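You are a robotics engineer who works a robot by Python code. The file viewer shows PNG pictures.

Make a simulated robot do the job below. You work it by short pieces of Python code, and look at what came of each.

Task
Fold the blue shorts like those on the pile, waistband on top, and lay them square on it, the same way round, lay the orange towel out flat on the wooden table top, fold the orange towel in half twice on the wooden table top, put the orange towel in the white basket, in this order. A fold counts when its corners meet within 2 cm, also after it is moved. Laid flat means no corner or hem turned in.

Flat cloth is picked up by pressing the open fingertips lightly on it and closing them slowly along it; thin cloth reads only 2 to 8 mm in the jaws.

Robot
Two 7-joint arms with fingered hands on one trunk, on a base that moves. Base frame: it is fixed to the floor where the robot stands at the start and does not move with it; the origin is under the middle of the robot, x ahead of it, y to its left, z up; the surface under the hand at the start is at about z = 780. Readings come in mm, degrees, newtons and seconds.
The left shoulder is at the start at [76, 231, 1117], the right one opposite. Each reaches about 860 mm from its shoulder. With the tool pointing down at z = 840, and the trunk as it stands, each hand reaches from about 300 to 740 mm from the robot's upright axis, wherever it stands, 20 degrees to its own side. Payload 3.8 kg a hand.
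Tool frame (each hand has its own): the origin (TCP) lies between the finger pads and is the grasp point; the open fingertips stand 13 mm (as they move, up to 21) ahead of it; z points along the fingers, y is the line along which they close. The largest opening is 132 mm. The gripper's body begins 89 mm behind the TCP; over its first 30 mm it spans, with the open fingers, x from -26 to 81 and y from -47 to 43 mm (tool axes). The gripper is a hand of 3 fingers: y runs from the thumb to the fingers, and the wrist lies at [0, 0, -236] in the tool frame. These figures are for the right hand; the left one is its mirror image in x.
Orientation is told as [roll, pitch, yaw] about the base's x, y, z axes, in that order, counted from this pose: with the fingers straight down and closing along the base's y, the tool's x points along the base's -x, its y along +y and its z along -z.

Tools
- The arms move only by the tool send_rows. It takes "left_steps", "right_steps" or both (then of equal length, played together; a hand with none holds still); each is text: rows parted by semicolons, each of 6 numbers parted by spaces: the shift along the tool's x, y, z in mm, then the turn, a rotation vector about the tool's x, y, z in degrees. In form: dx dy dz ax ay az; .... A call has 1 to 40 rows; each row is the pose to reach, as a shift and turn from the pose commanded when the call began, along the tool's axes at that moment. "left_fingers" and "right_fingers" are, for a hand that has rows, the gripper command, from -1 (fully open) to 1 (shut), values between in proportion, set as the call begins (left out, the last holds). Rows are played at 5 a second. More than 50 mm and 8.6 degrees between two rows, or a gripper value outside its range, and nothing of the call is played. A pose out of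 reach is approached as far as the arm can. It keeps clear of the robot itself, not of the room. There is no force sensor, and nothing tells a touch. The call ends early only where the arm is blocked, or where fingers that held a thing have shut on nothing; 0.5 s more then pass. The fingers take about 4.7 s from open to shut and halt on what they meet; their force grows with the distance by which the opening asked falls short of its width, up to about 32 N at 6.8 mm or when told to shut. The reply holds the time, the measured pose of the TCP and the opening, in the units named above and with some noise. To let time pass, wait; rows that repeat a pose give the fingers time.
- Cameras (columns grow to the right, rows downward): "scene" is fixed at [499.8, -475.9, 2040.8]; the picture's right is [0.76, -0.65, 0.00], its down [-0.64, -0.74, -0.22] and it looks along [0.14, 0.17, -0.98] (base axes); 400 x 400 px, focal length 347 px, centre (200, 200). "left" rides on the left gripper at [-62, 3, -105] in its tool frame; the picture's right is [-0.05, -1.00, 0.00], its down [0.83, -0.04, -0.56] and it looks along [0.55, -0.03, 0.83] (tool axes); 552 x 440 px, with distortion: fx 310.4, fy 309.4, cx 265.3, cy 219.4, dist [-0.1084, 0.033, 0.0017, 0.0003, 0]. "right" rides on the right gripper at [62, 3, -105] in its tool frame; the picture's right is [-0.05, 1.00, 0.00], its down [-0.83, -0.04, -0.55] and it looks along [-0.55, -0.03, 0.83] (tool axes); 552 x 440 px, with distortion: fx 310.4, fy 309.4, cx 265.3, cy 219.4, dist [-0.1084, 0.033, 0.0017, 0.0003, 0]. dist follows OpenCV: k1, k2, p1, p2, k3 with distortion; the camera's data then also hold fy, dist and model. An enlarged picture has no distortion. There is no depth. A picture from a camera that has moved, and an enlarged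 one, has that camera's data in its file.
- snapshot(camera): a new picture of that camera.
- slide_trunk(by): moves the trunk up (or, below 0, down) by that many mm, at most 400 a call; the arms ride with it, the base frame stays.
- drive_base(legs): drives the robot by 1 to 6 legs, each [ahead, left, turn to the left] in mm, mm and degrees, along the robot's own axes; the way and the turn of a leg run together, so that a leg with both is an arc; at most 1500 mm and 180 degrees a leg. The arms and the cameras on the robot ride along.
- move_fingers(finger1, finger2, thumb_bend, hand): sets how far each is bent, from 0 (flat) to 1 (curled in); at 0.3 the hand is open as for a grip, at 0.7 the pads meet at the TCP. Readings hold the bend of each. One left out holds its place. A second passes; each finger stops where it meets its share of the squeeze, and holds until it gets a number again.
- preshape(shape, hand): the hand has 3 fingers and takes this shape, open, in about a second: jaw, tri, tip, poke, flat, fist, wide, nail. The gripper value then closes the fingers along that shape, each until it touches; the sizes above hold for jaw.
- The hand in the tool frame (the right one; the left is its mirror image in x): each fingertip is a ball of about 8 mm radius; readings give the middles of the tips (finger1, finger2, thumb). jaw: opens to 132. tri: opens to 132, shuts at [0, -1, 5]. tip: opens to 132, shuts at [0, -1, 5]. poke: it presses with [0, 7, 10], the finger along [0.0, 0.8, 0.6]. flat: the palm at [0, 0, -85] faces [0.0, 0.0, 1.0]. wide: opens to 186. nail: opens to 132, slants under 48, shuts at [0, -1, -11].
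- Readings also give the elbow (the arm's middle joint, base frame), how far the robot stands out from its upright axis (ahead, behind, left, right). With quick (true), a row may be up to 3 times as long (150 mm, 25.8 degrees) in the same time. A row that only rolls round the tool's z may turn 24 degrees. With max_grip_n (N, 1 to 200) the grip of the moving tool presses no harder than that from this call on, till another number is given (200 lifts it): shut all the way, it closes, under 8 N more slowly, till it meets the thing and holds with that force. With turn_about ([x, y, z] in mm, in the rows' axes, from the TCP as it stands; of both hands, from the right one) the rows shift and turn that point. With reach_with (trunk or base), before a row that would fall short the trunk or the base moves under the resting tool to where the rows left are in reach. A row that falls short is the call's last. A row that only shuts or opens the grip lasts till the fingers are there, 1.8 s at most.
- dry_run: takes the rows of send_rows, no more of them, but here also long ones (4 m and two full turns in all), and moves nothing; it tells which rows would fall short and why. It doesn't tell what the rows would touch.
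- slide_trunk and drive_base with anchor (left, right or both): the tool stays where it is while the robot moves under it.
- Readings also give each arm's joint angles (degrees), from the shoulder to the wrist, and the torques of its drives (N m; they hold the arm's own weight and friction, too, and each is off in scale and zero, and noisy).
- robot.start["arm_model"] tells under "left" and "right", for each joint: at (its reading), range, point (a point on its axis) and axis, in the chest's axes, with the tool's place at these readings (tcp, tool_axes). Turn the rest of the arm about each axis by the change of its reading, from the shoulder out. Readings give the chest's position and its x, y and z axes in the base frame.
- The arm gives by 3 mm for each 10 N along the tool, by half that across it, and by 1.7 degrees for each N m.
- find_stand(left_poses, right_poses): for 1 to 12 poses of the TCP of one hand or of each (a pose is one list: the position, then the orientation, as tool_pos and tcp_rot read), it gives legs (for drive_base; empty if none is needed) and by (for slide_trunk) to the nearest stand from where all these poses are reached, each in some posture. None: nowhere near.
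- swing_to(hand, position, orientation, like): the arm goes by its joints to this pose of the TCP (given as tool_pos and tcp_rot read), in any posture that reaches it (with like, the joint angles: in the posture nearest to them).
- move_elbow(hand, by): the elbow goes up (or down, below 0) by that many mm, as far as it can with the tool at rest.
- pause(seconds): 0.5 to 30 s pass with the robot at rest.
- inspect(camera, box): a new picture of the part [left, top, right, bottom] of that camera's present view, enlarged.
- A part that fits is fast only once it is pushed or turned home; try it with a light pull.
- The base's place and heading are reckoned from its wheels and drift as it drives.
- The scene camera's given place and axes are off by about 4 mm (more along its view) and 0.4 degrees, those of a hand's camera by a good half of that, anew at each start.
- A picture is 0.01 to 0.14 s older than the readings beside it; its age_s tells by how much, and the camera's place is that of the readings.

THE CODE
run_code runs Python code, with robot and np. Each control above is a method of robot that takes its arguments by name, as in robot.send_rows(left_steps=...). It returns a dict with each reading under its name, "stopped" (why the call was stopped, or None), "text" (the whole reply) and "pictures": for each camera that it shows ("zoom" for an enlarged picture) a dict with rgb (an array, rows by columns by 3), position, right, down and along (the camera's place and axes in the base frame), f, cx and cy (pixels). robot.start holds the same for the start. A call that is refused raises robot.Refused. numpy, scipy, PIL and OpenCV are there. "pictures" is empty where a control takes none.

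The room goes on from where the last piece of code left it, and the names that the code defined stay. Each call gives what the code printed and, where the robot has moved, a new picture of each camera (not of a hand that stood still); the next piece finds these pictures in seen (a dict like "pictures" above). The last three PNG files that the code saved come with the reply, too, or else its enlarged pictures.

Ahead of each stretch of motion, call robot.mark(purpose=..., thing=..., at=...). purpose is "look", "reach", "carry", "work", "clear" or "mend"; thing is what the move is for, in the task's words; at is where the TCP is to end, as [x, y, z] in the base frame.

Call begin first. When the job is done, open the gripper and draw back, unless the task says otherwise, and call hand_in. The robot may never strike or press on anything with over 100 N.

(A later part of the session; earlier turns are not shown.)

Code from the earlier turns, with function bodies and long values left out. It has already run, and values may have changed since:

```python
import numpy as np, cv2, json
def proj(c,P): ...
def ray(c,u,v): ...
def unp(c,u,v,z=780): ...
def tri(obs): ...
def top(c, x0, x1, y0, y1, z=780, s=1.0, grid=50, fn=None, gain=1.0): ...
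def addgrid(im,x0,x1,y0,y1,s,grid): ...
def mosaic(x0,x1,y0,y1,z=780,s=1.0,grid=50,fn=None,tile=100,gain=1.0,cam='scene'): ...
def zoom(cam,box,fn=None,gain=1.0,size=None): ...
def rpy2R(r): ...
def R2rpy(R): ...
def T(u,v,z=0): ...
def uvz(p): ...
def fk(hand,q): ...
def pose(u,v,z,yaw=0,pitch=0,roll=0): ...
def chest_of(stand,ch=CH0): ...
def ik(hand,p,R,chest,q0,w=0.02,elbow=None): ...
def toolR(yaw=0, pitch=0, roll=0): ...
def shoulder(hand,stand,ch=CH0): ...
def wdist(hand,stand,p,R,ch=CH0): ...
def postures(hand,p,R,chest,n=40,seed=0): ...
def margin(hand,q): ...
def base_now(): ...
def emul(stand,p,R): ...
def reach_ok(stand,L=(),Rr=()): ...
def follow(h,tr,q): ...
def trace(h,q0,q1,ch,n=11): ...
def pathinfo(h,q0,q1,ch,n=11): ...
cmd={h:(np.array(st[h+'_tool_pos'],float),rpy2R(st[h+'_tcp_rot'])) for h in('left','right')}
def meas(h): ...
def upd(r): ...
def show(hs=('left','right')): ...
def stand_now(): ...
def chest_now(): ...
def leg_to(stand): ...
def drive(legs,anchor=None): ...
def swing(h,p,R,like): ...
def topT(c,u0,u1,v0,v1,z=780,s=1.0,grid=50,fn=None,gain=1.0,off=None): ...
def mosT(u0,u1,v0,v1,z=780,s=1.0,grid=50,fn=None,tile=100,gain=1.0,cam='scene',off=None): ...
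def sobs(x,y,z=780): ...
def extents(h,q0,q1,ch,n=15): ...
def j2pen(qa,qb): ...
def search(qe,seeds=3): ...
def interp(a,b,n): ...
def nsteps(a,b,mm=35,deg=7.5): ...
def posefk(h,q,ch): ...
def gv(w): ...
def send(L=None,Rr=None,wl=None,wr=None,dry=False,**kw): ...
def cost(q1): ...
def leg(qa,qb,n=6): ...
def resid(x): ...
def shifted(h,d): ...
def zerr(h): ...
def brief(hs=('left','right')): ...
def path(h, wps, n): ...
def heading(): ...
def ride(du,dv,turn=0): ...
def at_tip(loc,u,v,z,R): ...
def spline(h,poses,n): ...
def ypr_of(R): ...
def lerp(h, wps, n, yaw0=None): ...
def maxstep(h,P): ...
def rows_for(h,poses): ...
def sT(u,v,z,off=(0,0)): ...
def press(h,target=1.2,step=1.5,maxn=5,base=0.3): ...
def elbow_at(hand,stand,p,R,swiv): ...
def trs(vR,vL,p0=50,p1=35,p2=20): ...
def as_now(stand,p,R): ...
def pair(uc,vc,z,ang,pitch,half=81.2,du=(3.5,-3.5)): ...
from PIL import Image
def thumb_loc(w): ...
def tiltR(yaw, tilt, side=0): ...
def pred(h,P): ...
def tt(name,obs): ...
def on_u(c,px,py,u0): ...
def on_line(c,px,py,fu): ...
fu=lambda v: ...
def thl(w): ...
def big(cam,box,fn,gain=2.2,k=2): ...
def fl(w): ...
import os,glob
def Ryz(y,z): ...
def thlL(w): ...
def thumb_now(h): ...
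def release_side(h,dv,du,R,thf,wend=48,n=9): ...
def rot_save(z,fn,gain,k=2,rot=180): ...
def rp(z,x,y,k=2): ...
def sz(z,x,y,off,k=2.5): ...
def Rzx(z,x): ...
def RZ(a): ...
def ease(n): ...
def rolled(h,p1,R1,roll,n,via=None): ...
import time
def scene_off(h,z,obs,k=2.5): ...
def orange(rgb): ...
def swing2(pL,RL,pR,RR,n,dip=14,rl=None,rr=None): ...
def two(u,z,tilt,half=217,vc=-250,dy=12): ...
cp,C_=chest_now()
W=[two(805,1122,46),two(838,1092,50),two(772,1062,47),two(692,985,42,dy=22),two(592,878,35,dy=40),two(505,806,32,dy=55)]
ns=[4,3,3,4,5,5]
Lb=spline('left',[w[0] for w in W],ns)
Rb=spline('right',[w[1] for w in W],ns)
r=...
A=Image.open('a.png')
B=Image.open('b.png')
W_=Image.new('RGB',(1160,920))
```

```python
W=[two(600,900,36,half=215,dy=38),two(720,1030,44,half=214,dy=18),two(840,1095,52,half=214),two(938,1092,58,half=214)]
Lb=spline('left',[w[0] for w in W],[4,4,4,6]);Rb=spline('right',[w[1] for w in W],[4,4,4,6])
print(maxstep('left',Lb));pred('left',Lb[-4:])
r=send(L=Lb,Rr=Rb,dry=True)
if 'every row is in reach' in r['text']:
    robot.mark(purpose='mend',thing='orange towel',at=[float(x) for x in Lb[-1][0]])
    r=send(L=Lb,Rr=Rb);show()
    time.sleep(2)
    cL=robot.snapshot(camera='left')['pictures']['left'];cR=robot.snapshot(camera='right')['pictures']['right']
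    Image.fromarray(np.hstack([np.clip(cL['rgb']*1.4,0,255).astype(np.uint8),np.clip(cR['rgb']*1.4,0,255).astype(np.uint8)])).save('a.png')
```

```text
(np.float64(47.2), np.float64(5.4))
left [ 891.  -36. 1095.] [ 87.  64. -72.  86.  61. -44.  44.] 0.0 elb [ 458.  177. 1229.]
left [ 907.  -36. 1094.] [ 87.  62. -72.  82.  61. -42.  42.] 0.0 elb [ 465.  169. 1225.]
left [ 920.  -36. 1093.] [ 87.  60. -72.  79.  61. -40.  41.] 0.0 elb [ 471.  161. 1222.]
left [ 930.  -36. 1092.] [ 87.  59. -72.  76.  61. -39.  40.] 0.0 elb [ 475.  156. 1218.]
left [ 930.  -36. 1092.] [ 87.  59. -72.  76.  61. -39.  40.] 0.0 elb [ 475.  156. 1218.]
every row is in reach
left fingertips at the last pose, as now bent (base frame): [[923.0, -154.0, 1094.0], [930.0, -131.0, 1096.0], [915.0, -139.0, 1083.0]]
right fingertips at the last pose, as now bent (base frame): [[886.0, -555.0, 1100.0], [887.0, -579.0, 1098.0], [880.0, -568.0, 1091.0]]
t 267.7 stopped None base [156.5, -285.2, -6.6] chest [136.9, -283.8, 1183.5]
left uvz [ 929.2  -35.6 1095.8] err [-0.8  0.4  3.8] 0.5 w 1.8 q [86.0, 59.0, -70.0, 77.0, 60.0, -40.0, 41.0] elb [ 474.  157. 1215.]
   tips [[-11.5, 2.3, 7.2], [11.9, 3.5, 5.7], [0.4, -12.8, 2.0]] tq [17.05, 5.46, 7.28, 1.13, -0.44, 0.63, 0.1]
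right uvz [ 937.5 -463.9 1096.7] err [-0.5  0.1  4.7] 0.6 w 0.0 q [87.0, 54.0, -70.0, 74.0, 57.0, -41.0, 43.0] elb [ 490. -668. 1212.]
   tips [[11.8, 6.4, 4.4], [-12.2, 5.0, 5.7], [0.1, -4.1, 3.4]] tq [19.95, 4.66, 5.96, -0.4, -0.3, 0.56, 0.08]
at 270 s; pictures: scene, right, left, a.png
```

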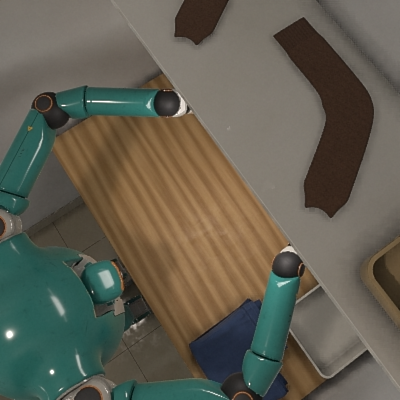

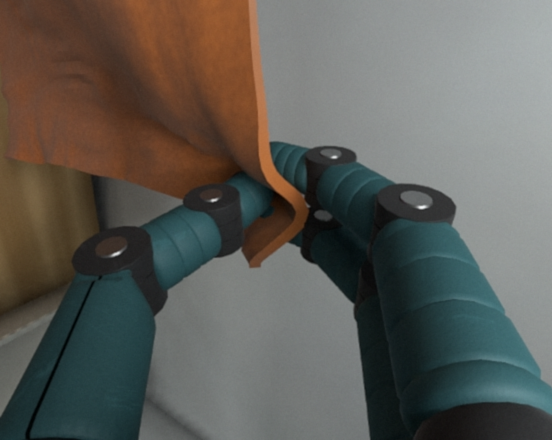

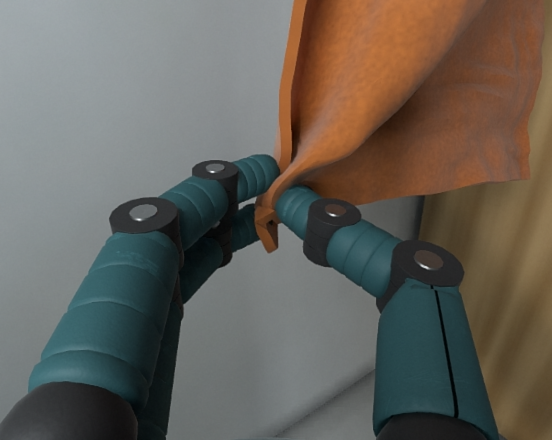

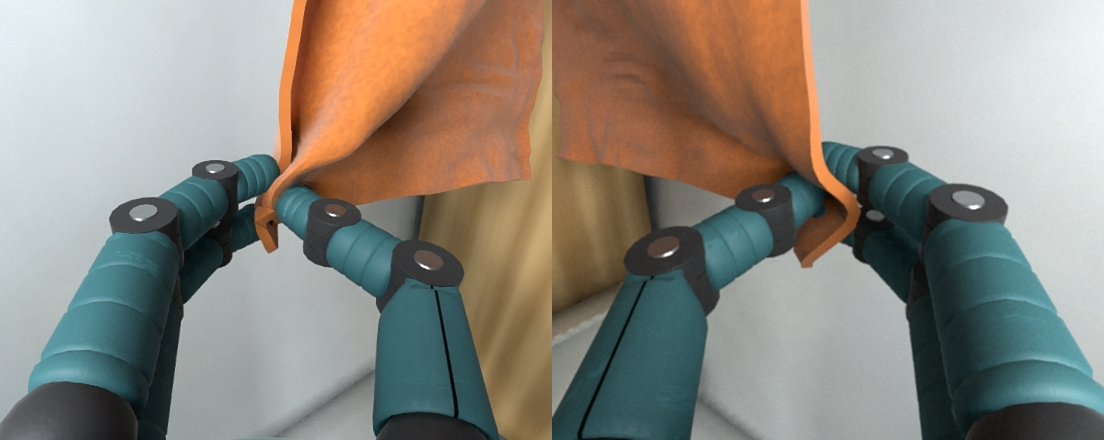

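```python
for h in cmd: cmd[h]=meas(h)
for z in (790,805,820): print(z,uvz(unp(cL,529,178,z)).round(),uvz(unp(cL,529,125,z)).round(),uvz(unp(cL,543,40,z)).round(),uvz(unp(cR,7,157,z)).round(),uvz(unp(cR,3,70,z)).round())
def two(u,z,tilt,half=214,vc=-250,dy=12,dl=-8,dzl=0):
    return (T(u+dl,vc+half,z+dzl),tiltR(270-dy,-tilt)),(T(u,vc-half,z),tiltR(-90+dy,-tilt))
pts=[(900,1079,56,12),(858,1069,54,12),(816,1060,52,13),(775,1051,50,14),(735,1040,48,16),(700,1024,46,19),(668,1000,44,23),(638,968,42,28),(610,934,40,33),(584,900,38,38),(560,869,37,42),(538,843,36,46),(517,823,35,49),(498,811,35,51),(482,807,35,52)]
Lb,Rb=map(list,zip(*[two(u,z,t,dy=d,dzl=-4*min(1,(z-807)/60)) for u,z,t,d in pts]))
print(maxstep('left',Lb));pred('left',Lb[-6:]);pred('right',Rb[-2:])
r=send(L=Lb,Rr=Rb,dry=True)
```

```text
790 [933.  12. 790.] [945. -38. 790.] [ 950. -110.  790.] [ 953. -494.  790.] [ 967. -414.  790.]
805 [929.   9. 805.] [940. -39. 805.] [ 945. -109.  805.] [ 949. -491.  805.] [ 962. -414.  805.]
820 [925.   5. 820.] [935. -41. 820.] [ 940. -108.  820.] [ 944. -488.  820.] [ 956. -415.  820.]
(np.float64(44.0), np.float64(5.4))
left [576. -36. 896.] [ 62.  91. -81. 136.  45. -33.  45.] 0.0 elb [ 316.  277. 1218.]
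left [552. -36. 865.] [ 58.  91. -83. 136.  39. -30.  43.] 0.0 elb [ 312.  279. 1206.]
left [530. -36. 841.] [ 55.  90. -85. 136.  36. -27.  40.] 0.0 elb [ 310.  280. 1197.]
left [509. -36. 822.] [ 52.  89. -87. 136.  33. -26.  39.] 0.0 elb [ 306.  282. 1189.]
left [490. -36. 811.] [ 49.  90. -87. 136.  28. -25.  39.] 0.0 elb [ 299.  284. 1184.]
left [474. -36. 807.] [ 46.  90. -86. 138.  24. -25.  40.] 0.0 elb [ 292.  286. 1183.]
left [474. -36. 807.] [ 46.  90. -86. 138.  24. -25.  40.] 0.0 elb [ 292.  286. 1183.]
right [ 498. -464.  811.] [ 49.  84. -84. 137.  28. -32.  42.] 0.0 elb [ 321. -808. 1160.]
right [ 482. -464.  807.] [ 46.  84. -84. 138.  25. -32.  42.] 0.0 elb [ 314. -811. 1158.]
right [ 482. -464.  807.] [ 46.  84. -84. 138.  25. -32.  42.] 0.0 elb [ 314. -811. 1158.]
every row is in reach
left fingertips at the last pose, as now bent (base frame): [[460.0, -100.0, 803.0], [481.0, -88.0, 805.0], [462.0, -80.0, 798.0]]
right fingertips at the last pose, as now bent (base frame): [[424.0, -500.0, 807.0], [440.0, -518.0, 806.0], [425.0, -515.0, 802.0]]
at 271 s; pictures: scene
```

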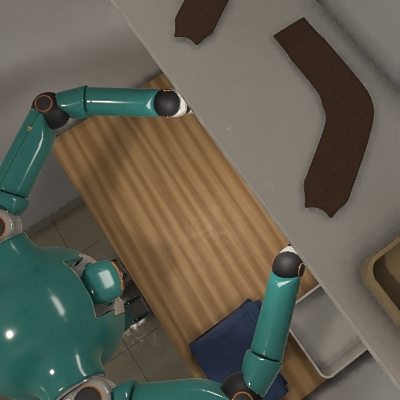

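```python
robot.mark(purpose='carry',thing='orange towel',at=[float(x) for x in Lb[-1][0]])
r=send(L=Lb,Rr=Rb);show()
mosT(420,880,-560,60,z=783,s=1.8,fn='a.png',gain=1.4,tile=100,grid=50);
```

```text
t 274.0 stopped None base [156.5, -285.2, -6.6] chest [136.7, -283.8, 1183.7]
left uvz [473.7 -35.1 807.3] err [-0.3  0.9  0.3] 0.2 w 1.8 q [45.0, 90.0, -86.0, 138.0, 26.0, -24.0, 39.0] elb [ 290.  287. 1184.]
   tips [[-11.5, 2.3, 7.2], [12.3, 2.3, 4.8], [0.4, -12.8, 2.0]] tq [6.76, 9.0, 3.53, 3.31, -0.12, 0.03, -0.08]
right uvz [ 481.1 -462.5  807.6] err [-0.9  1.5  0.6] 0.4 w 0.0 q [46.0, 84.0, -84.0, 139.0, 23.0, -32.0, 43.0] elb [ 314. -811. 1157.]
   tips [[11.8, 6.4, 4.4], [-12.2, 5.0, 5.7], [0.1, -4.1, 3.4]] tq [8.16, 6.62, 3.26, 1.92, -0.02, 0.18, -0.09]
at 274 s; pictures: scene, right, left, a.png
```

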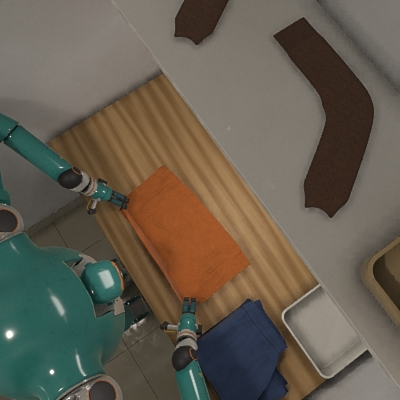

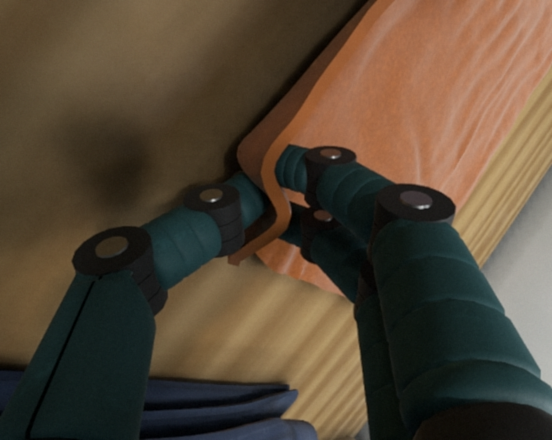

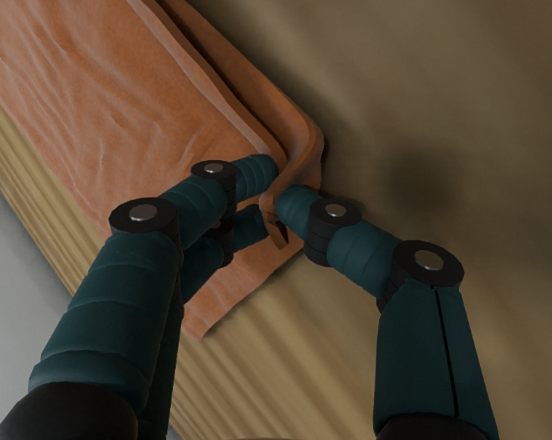

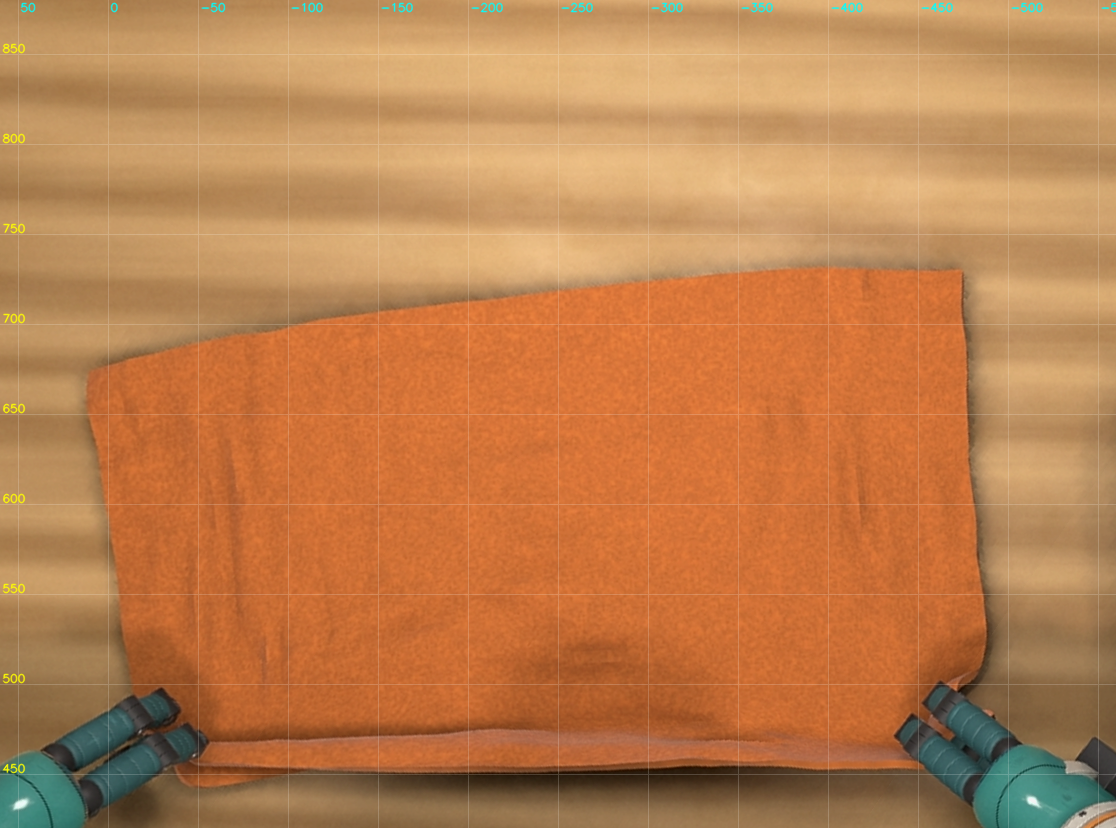

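```python
zl=big('left',[170,265,270,350],'l.png',gain=1.9)
mosT(600,720,-120,30,z=783,s=7,fn='a.png',gain=1.5,tile=34,grid=0)
zl2=big('left',[210,100,370,300],'l2.png',gain=2.2)
```

```text
at 274 s; pictures: l.png, a.png, l2.png
```

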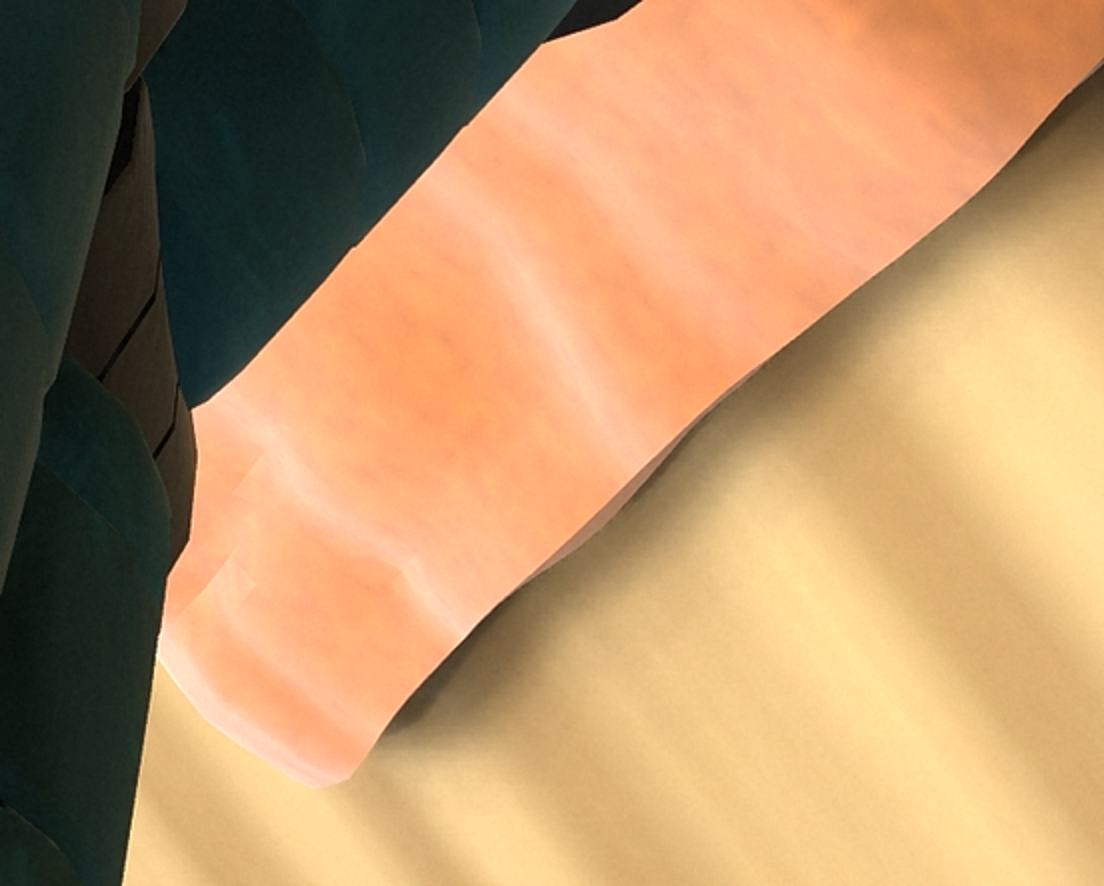

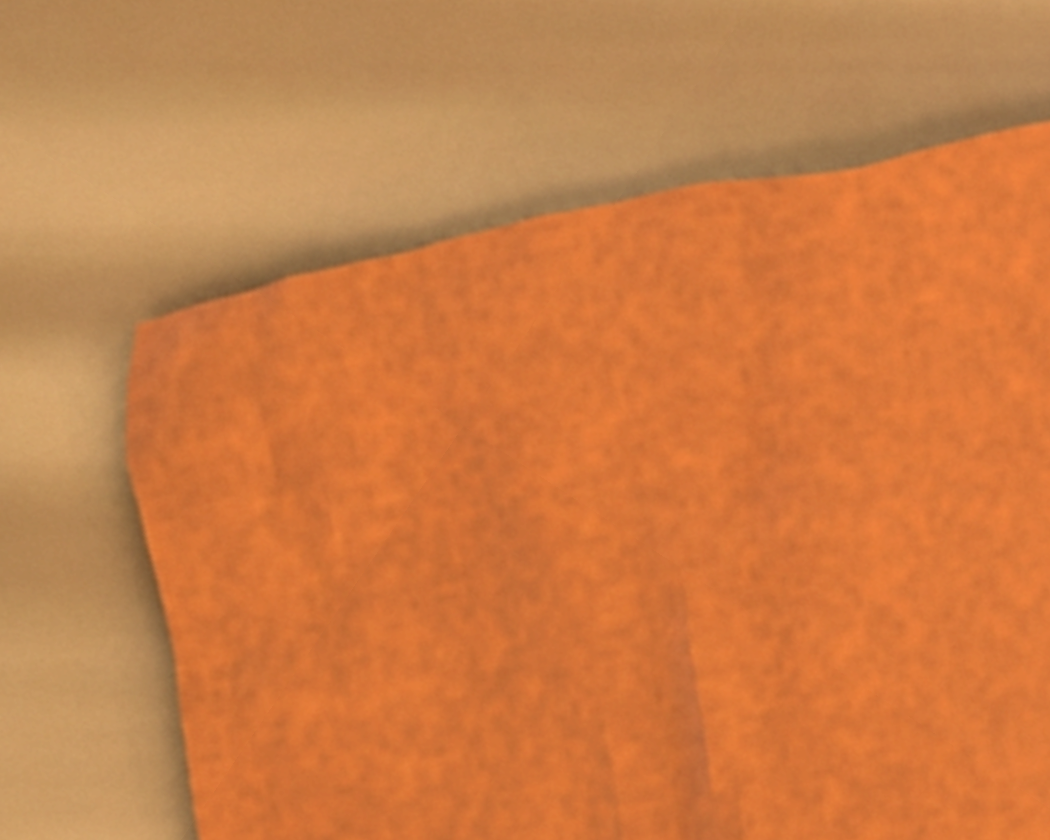

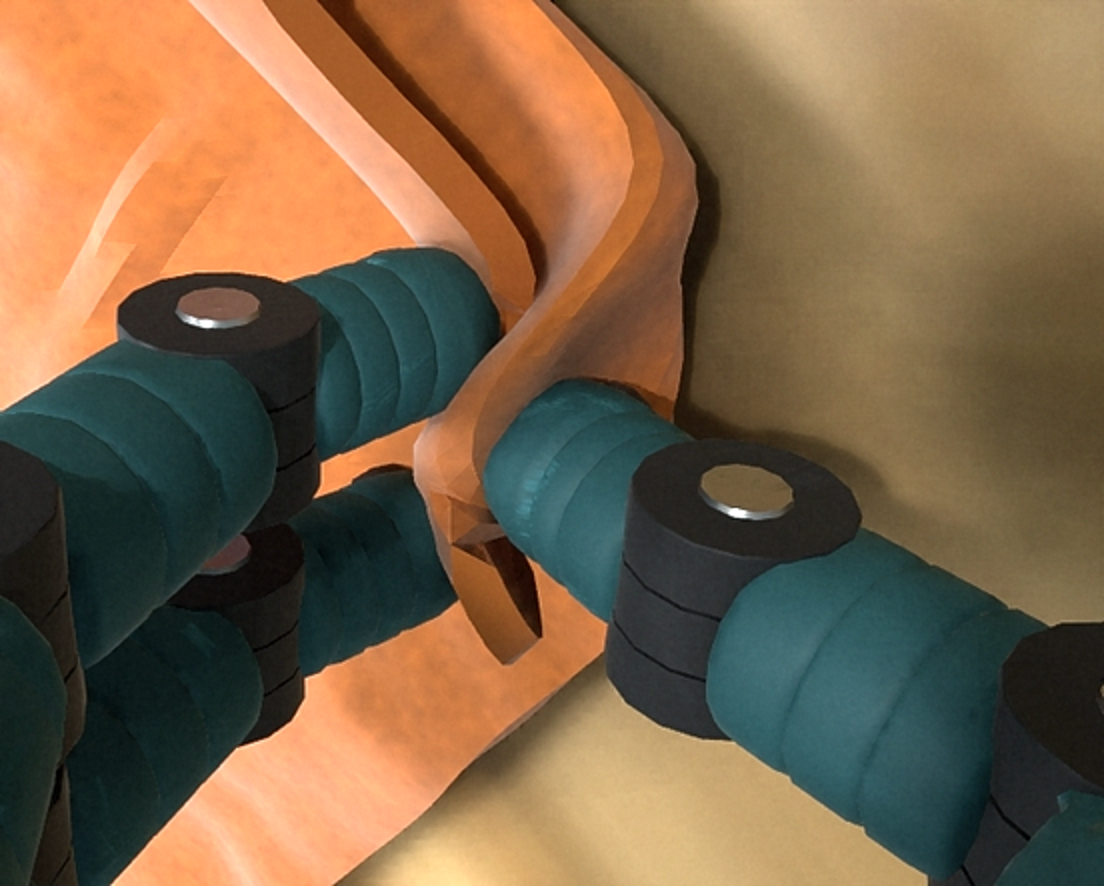

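```python
robot.mark(purpose='carry',thing='orange towel',at=[float(x) for x in cmd['left'][0]+T(-55,0,0)])
r=ride(-55,0,0);show();print(stand_now())
mosT(350,800,-560,60,z=783,s=1.8,fn='a.png',gain=1.4,tile=100,grid=50);
```

```text
t 275.7 stopped None base [100.9, -279.7, -6.3] chest [83.4, -277.9, 1183.7]
left uvz [420.1 -34.8 807.4] err [0. 0. 0.] 0.0 w 1.8 q [45.0, 90.0, -86.0, 138.0, 26.0, -24.0, 39.0] elb [ 236.  287. 1184.]
   tips [[-11.5, 2.3, 7.2], [12.3, 2.3, 4.8], [0.4, -12.8, 2.0]] tq [6.78, 8.09, 3.44, 3.59, -0.14, 0.15, -0.02]
right uvz [ 428.  -462.5  807.4] err [0. 0. 0.] 0.0 w 0.0 q [47.0, 84.0, -85.0, 139.0, 24.0, -32.0, 43.0] elb [ 260. -811. 1157.]
   tips [[11.8, 6.4, 4.4], [-12.2, 5.0, 5.7], [0.1, -4.1, 3.4]] tq [7.71, 6.59, 3.42, 2.17, -0.04, 0.23, -0.09]
(np.float64(131.9143391286512), np.float64(-266.4798437635597), 0.20000000000000018)
at 276 s; pictures: scene, right, left, a.png
```

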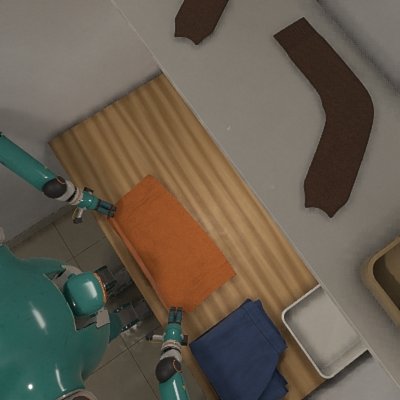

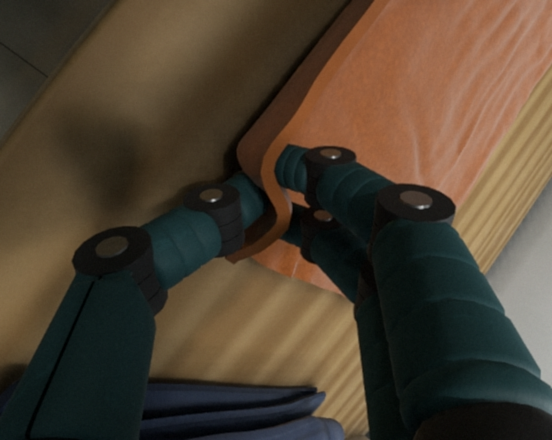

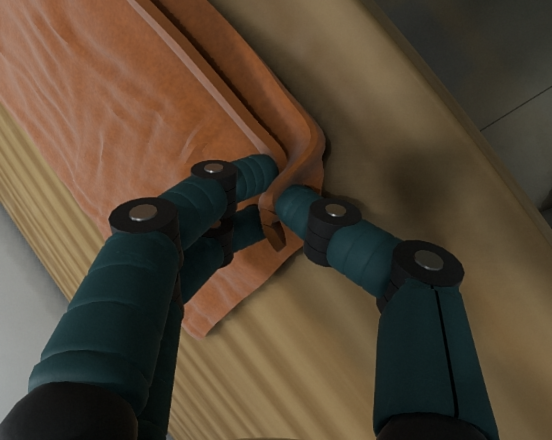

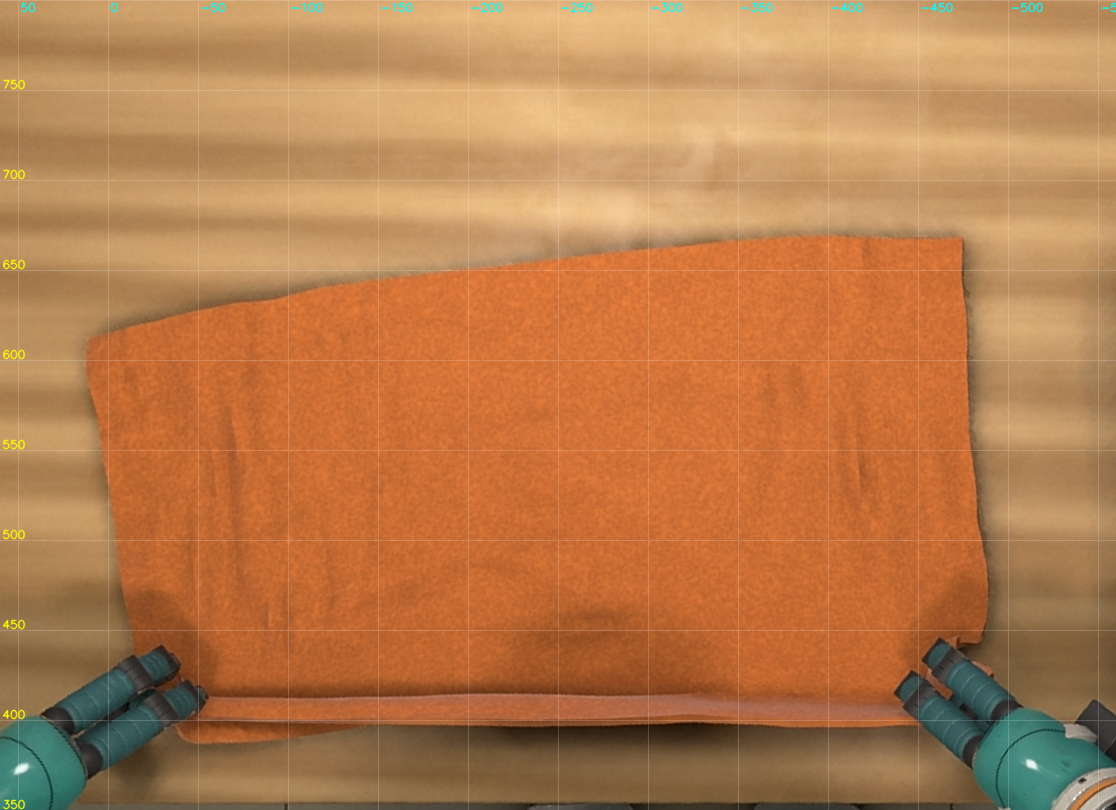

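```python
def release_out(h,du,dv,thf,wend=50,n=9,lift=True):
    R=cmd[h][1];t0=thumb_now(h);P=[cmd[h]]
    for i in range(1,n+1):
        f=i/n;w=min(wend,2+28*0.2*i)
        P.append(at_tip(thf(w),t0[0]+du*f,t0[1]+dv*f,t0[2],R))
    return P
print(thumb_now('left').round(),thumb_now('right').round())
Lb=release_out('left',-32,36,thlL);Rb=release_out('right',-30,-28,thl)
Lb+=interp(Lb[-1],(Lb[-1][0]+T(-2,8,45),tiltR(215,-27)),3);Rb+=interp(Rb[-1],(Rb[-1][0]+T(-2,-6,45),tiltR(-35,-27)),3)
pred('left',Lb[-5:]);pred('right',Rb[-5:])
r=send(L=Lb,Rr=Rb,dry=True)
if 'every row is in reach' in r['text']:
    robot.mark(purpose='clear',thing='orange towel',at=[float(x) for x in Lb[-1][0]])
    r=send(L=Lb,Rr=Rb,wl=50,wr=50);show()
    mosT(330,720,-560,60,z=783,s=1.8,fn='a.png',gain=1.4,tile=100,grid=50)
```

```text
[415. -27. 798.] [ 427. -464.  802.]
left [401. -14. 820.] [ 44.  97. -87. 140.  25. -20.  38.] 0.0 elb [ 212.  291. 1212.]
left [398. -11. 821.] [ 43.  98. -87. 140.  25. -19.  38.] 0.0 elb [ 209.  291. 1215.]
left [398.  -8. 836.] [  5.  95. -38. 141.  54. -30.  10.] 0.5 elb [ 168.  298. 1189.]
left [397.  -6. 851.] [-13.  72.  -4. 141.  66. -59. -11.] 2.3 elb [ 103.  283. 1082.]
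left [396.  -3. 866.] [-11.  68.  -0. 141.  70. -68. -13.] 7.6 elb [ 108.  277. 1064.]
left [396.  -3. 866.] [-11.  68.  -0. 141.  70. -68. -13.] 7.6 elb [ 108.  277. 1064.]
right [ 416. -470.  824.] [  8.  77. -37. 141.  45. -44.  14.] 0.6 elb [ 174. -819. 1093.]
right [ 413. -472.  825.] [ -1.  70. -26. 141.  49. -51.   5.] 0.2 elb [ 143. -809. 1058.]
right [ 412. -474.  840.] [ -7.  39.  -3. 141.  53. -84. -18.] 5.7 elb [  95. -712.  932.]
right [ 412. -476.  855.] [ -3.  36.  -0. 141.  55. -93. -19.] 12.0 elb [ 118. -700.  920.]
right [ 411. -478.  870.] [  2.  38.  -0. 141.  58. -99. -16.] 16.7 elb [ 145. -707.  925.]
right [ 411. -478.  870.] [  2.  38.  -0. 141.  58. -99. -16.] 16.7 elb [ 145. -707.  925.]
right hand would fall short: row 13 (row 13: joint 4 at its end (1 is at the shoulder); short by 13.0 mm and 2.0 degrees; another posture of the arm reaches the last pose; with reach_with the robot looks for a place from which the rows are in reach)
left fingertips at the last pose, as now bent (base frame): [[385.0, -59.0, 861.0], [406.0, -46.0, 863.0], [388.0, -38.0, 859.0]]
right fingertips at the last pose, as now bent (base frame): [[350.0, -507.0, 869.0], [367.0, -524.0, 868.0], [353.0, -523.0, 865.0]]
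at 276 s; pictures: scene
```

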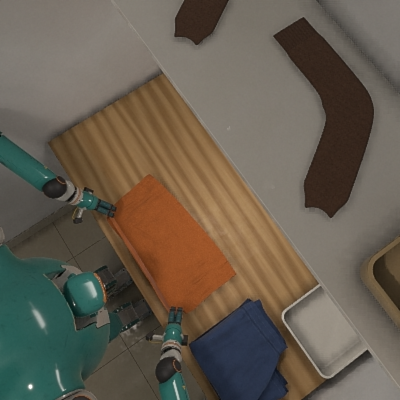

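```python
Lb=release_out('left',-27,38,thlL);Rb=release_out('right',-26,-30,thl)
Lb+=interp(Lb[-1],(Lb[-1][0]+T(18,14,48),tiltR(215,-14)),4);Rb+=interp(Rb[-1],(Rb[-1][0]+T(14,-12,48),tiltR(-35,-14)),4)
pred('left',Lb[-5:]);pred('right',Rb[-5:])
r=send(L=Lb,Rr=Rb,dry=True)
if 'every row is in reach' in r['text']:
    robot.mark(purpose='clear',thing='orange towel',at=[float(x) for x in Lb[-1][0]])
    r=send(L=Lb,Rr=Rb,wl=50,wr=50);show()
    mosT(330,720,-560,60,z=783,s=1.8,fn='a.png',gain=1.4,tile=100,grid=50)
```

```text
left [403.  -9. 821.] [ 45.  98. -87. 139.  27. -19.  36.] 0.0 elb [ 211.  291. 1216.]
left [408.  -5. 833.] [ 53.  98. -90. 141.  43. -26.  25.] 0.0 elb [ 219.  288. 1227.]
left [412.  -2. 845.] [  90.   96. -126.  141.   46.  -27.   27.] 0.5 elb [ 253.  272. 1263.]
left [417.   2. 857.] [  98.   94. -128.  141.   58.  -33.   21.] 0.0 elb [ 265.  265. 1275.]
left [421.   5. 869.] [ 103.   92. -127.  140.   67.  -40.   17.] 0.0 elb [ 277.  258. 1285.]
left [421.   5. 869.] [ 103.   92. -127.  140.   67.  -40.   17.] 0.0 elb [ 277.  258. 1285.]
right [ 417. -474.  825.] [ 14.  82. -45. 141.  43. -40.  19.] 0.5 elb [ 190. -823. 1119.]
right [ 421. -477.  837.] [  0.  61. -17. 141.  55. -69.  -2.] 0.8 elb [ 145. -786. 1013.]
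right [ 424. -480.  849.] [  3.  45.  -8. 141.  54. -92.  -8.] 1.0 elb [ 153. -733.  948.]
right [ 428. -483.  861.] [  10.   46.  -10.  141.   56. -100.   -4.] 0.0 elb [ 189. -734.  954.]
right [ 431. -486.  873.] [  17.   46.  -13.  140.   59. -107.   -1.] 0.0 elb [ 224. -731.  961.]
right [ 431. -486.  873.] [  17.   46.  -13.  140.   59. -107.   -1.] 0.0 elb [ 224. -731.  961.]
every row is in reach
left fingertips at the last pose, as now bent (base frame): [[411.0, -53.0, 863.0], [431.0, -41.0, 865.0], [413.0, -32.0, 864.0]]
right fingertips at the last pose, as now bent (base frame): [[369.0, -518.0, 870.0], [386.0, -535.0, 870.0], [371.0, -534.0, 869.0]]
t 279.6 stopped None base [100.7, -279.7, -6.3] chest [82.8, -277.6, 1183.7]
left uvz [421.1   4.7 870. ] err [-0.4 -0.4  0.7] 0.1 w 50.6 q [70.0, 95.0, -89.0, 141.0, 71.0, -49.0, 12.0] elb [ 251.  277. 1241.]
   tips [[-11.3, 33.0, 5.3], [11.7, 32.8, 4.9], [0.2, -33.5, 3.6]] tq [8.76, 5.04, 4.5, 1.77, 0.04, 0.22, 0.04]
right uvz [ 430.8 -486.   874.7] err [-0.3  0.1  1.5] 0.2 w 50.4 q [73.0, 85.0, -87.0, 142.0, 68.0, -56.0, 24.0] elb [ 303. -792. 1219.]
   tips [[12.3, 33.2, 5.3], [-11.7, 33.5, 4.7], [0.0, -33.9, 4.2]] tq [10.32, 4.05, 4.26, 0.96, 0.06, 0.24, 0.03]
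at 280 s; pictures: scene, right, left, a.png
```

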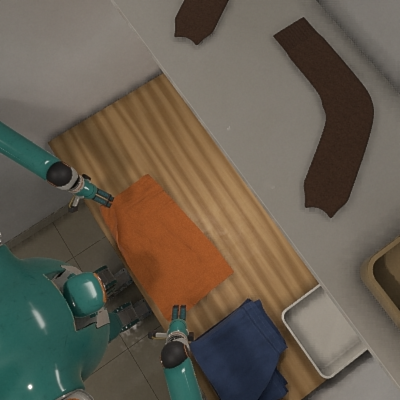

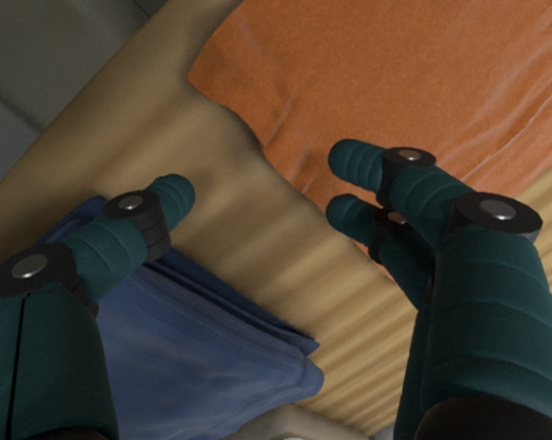

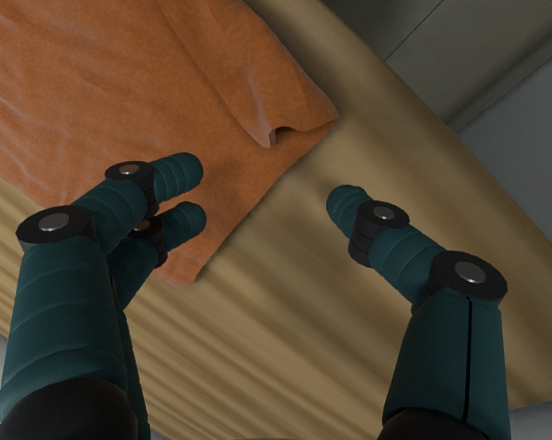

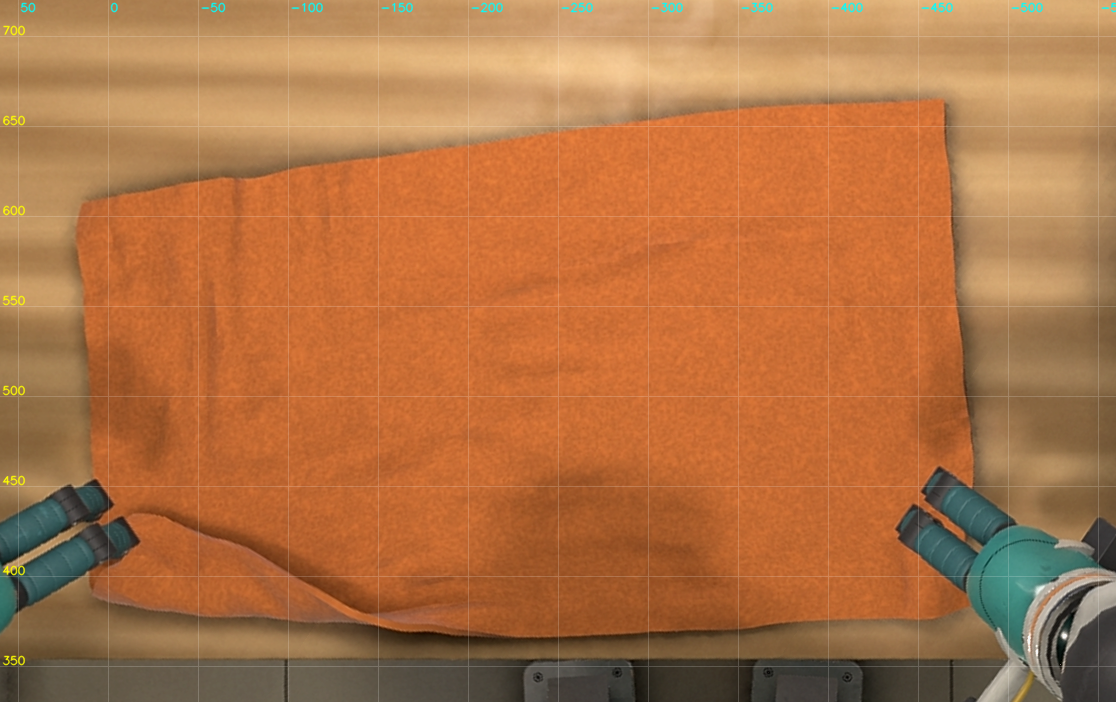

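```python
show()
raw=mosT(300,800,-620,200,z=782,s=1.3,fn='a.png')
for c in ['left','right']:
    p=robot.snapshot(camera=c)['pictures'][c]
    Image.fromarray(np.clip(p['rgb']*1.3,0,255).astype(np.uint8)).resize((1104,880),Image.BICUBIC).save(c+'.png')
```

```text
t 279.6 stopped None base [100.7, -279.7, -6.3] chest [82.8, -277.6, 1183.7]
left uvz [421.1   4.7 870. ] err [-0.4 -0.4  0.7] 0.1 w 50.6 q [70.0, 95.0, -89.0, 141.0, 71.0, -49.0, 12.0] elb [ 251.  277. 1241.]
   tips [[-11.3, 33.0, 5.3], [11.7, 32.8, 4.9], [0.2, -33.5, 3.6]] tq [8.76, 5.04, 4.5, 1.77, 0.04, 0.22, 0.04]
right uvz [ 430.8 -486.   874.7] err [-0.3  0.1  1.5] 0.2 w 50.4 q [73.0, 85.0, -87.0, 142.0, 68.0, -56.0, 24.0] elb [ 303. -792. 1219.]
   tips [[12.3, 33.2, 5.3], [-11.7, 33.5, 4.7], [0.0, -33.9, 4.2]] tq [10.32, 4.05, 4.26, 0.96, 0.06, 0.24, 0.03]
at 280 s; pictures: a.png, left.png, right.png
```

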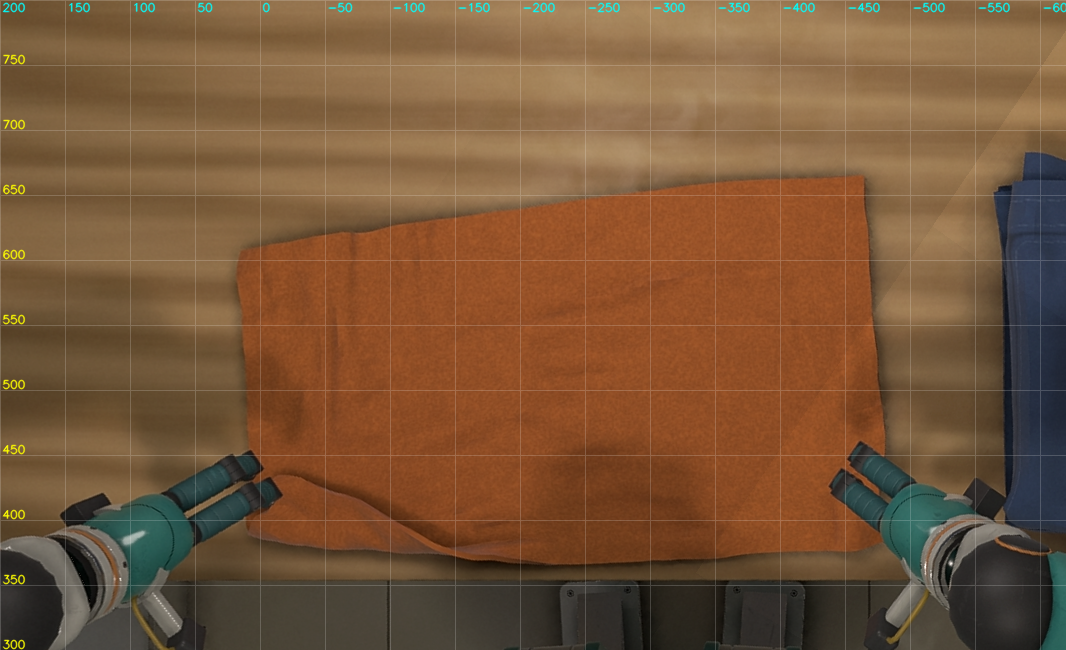

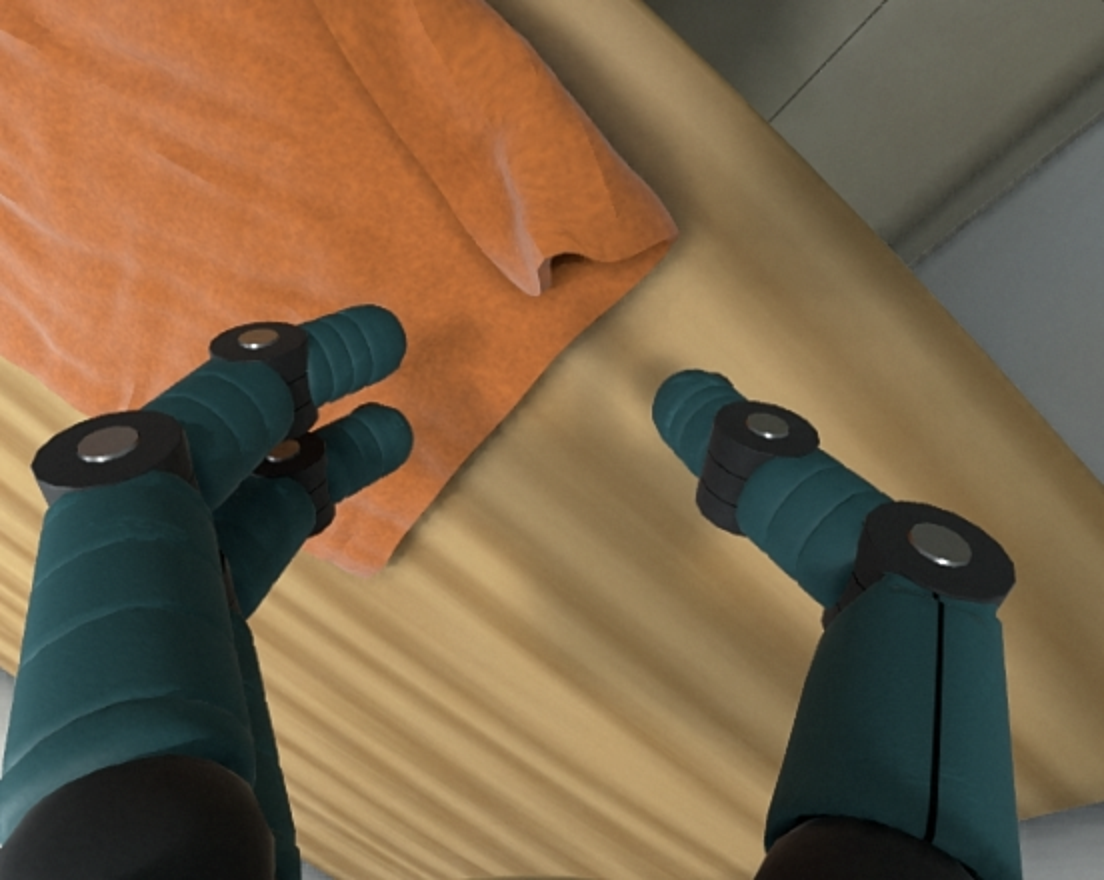

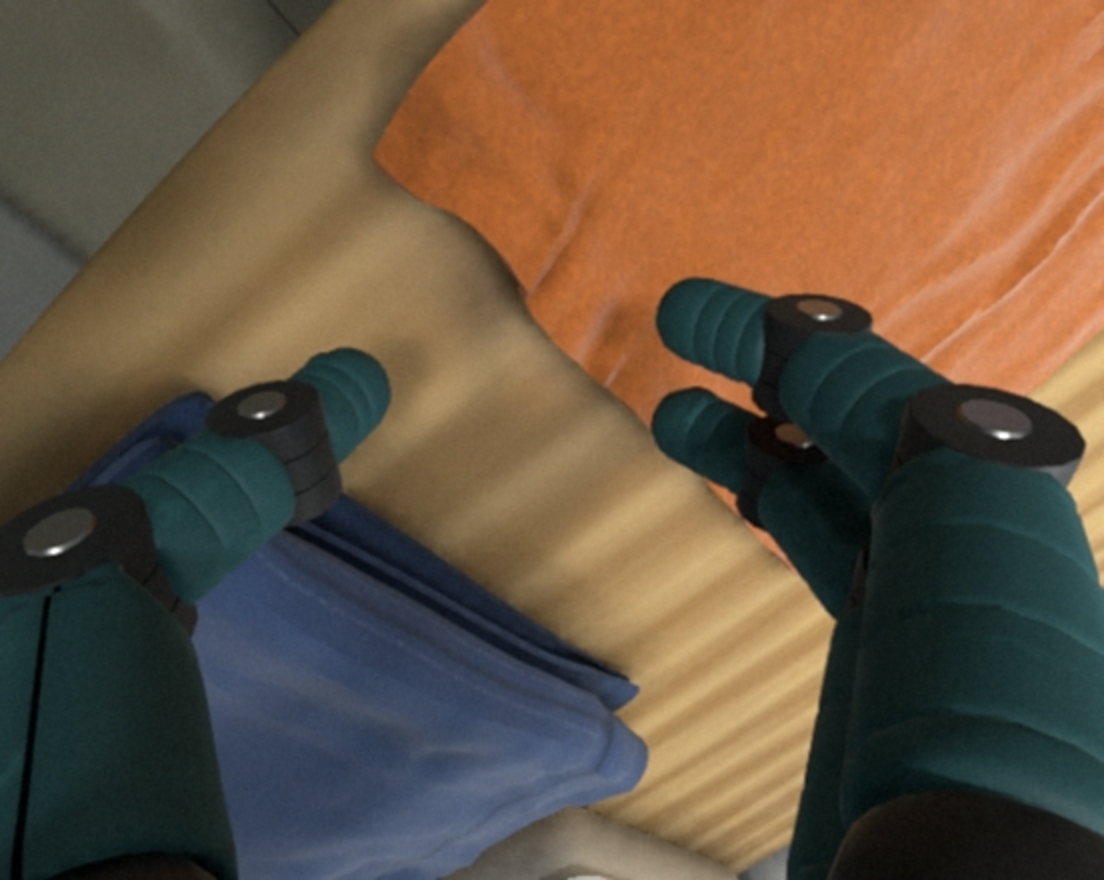

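```python
zl=big('left',[200,40,360,200],'a.png',gain=1.3,k=2)
print(zl['rgb'].shape)
sc=robot.snapshot(camera='scene')['pictures']['scene']
x,y=proj(sc,T(420,-10,790));print(x,y)
zs=big('scene',[x-32,y-32,x+32,y+32],'b.png',gain=1.4,k=2.5)
print(zs['rgb'].shape)
```

```text
(443, 552, 3)
108.47491818142076 205.98168405872798
(400, 400, 3)
at 280 s; pictures: a.png, b.png
```

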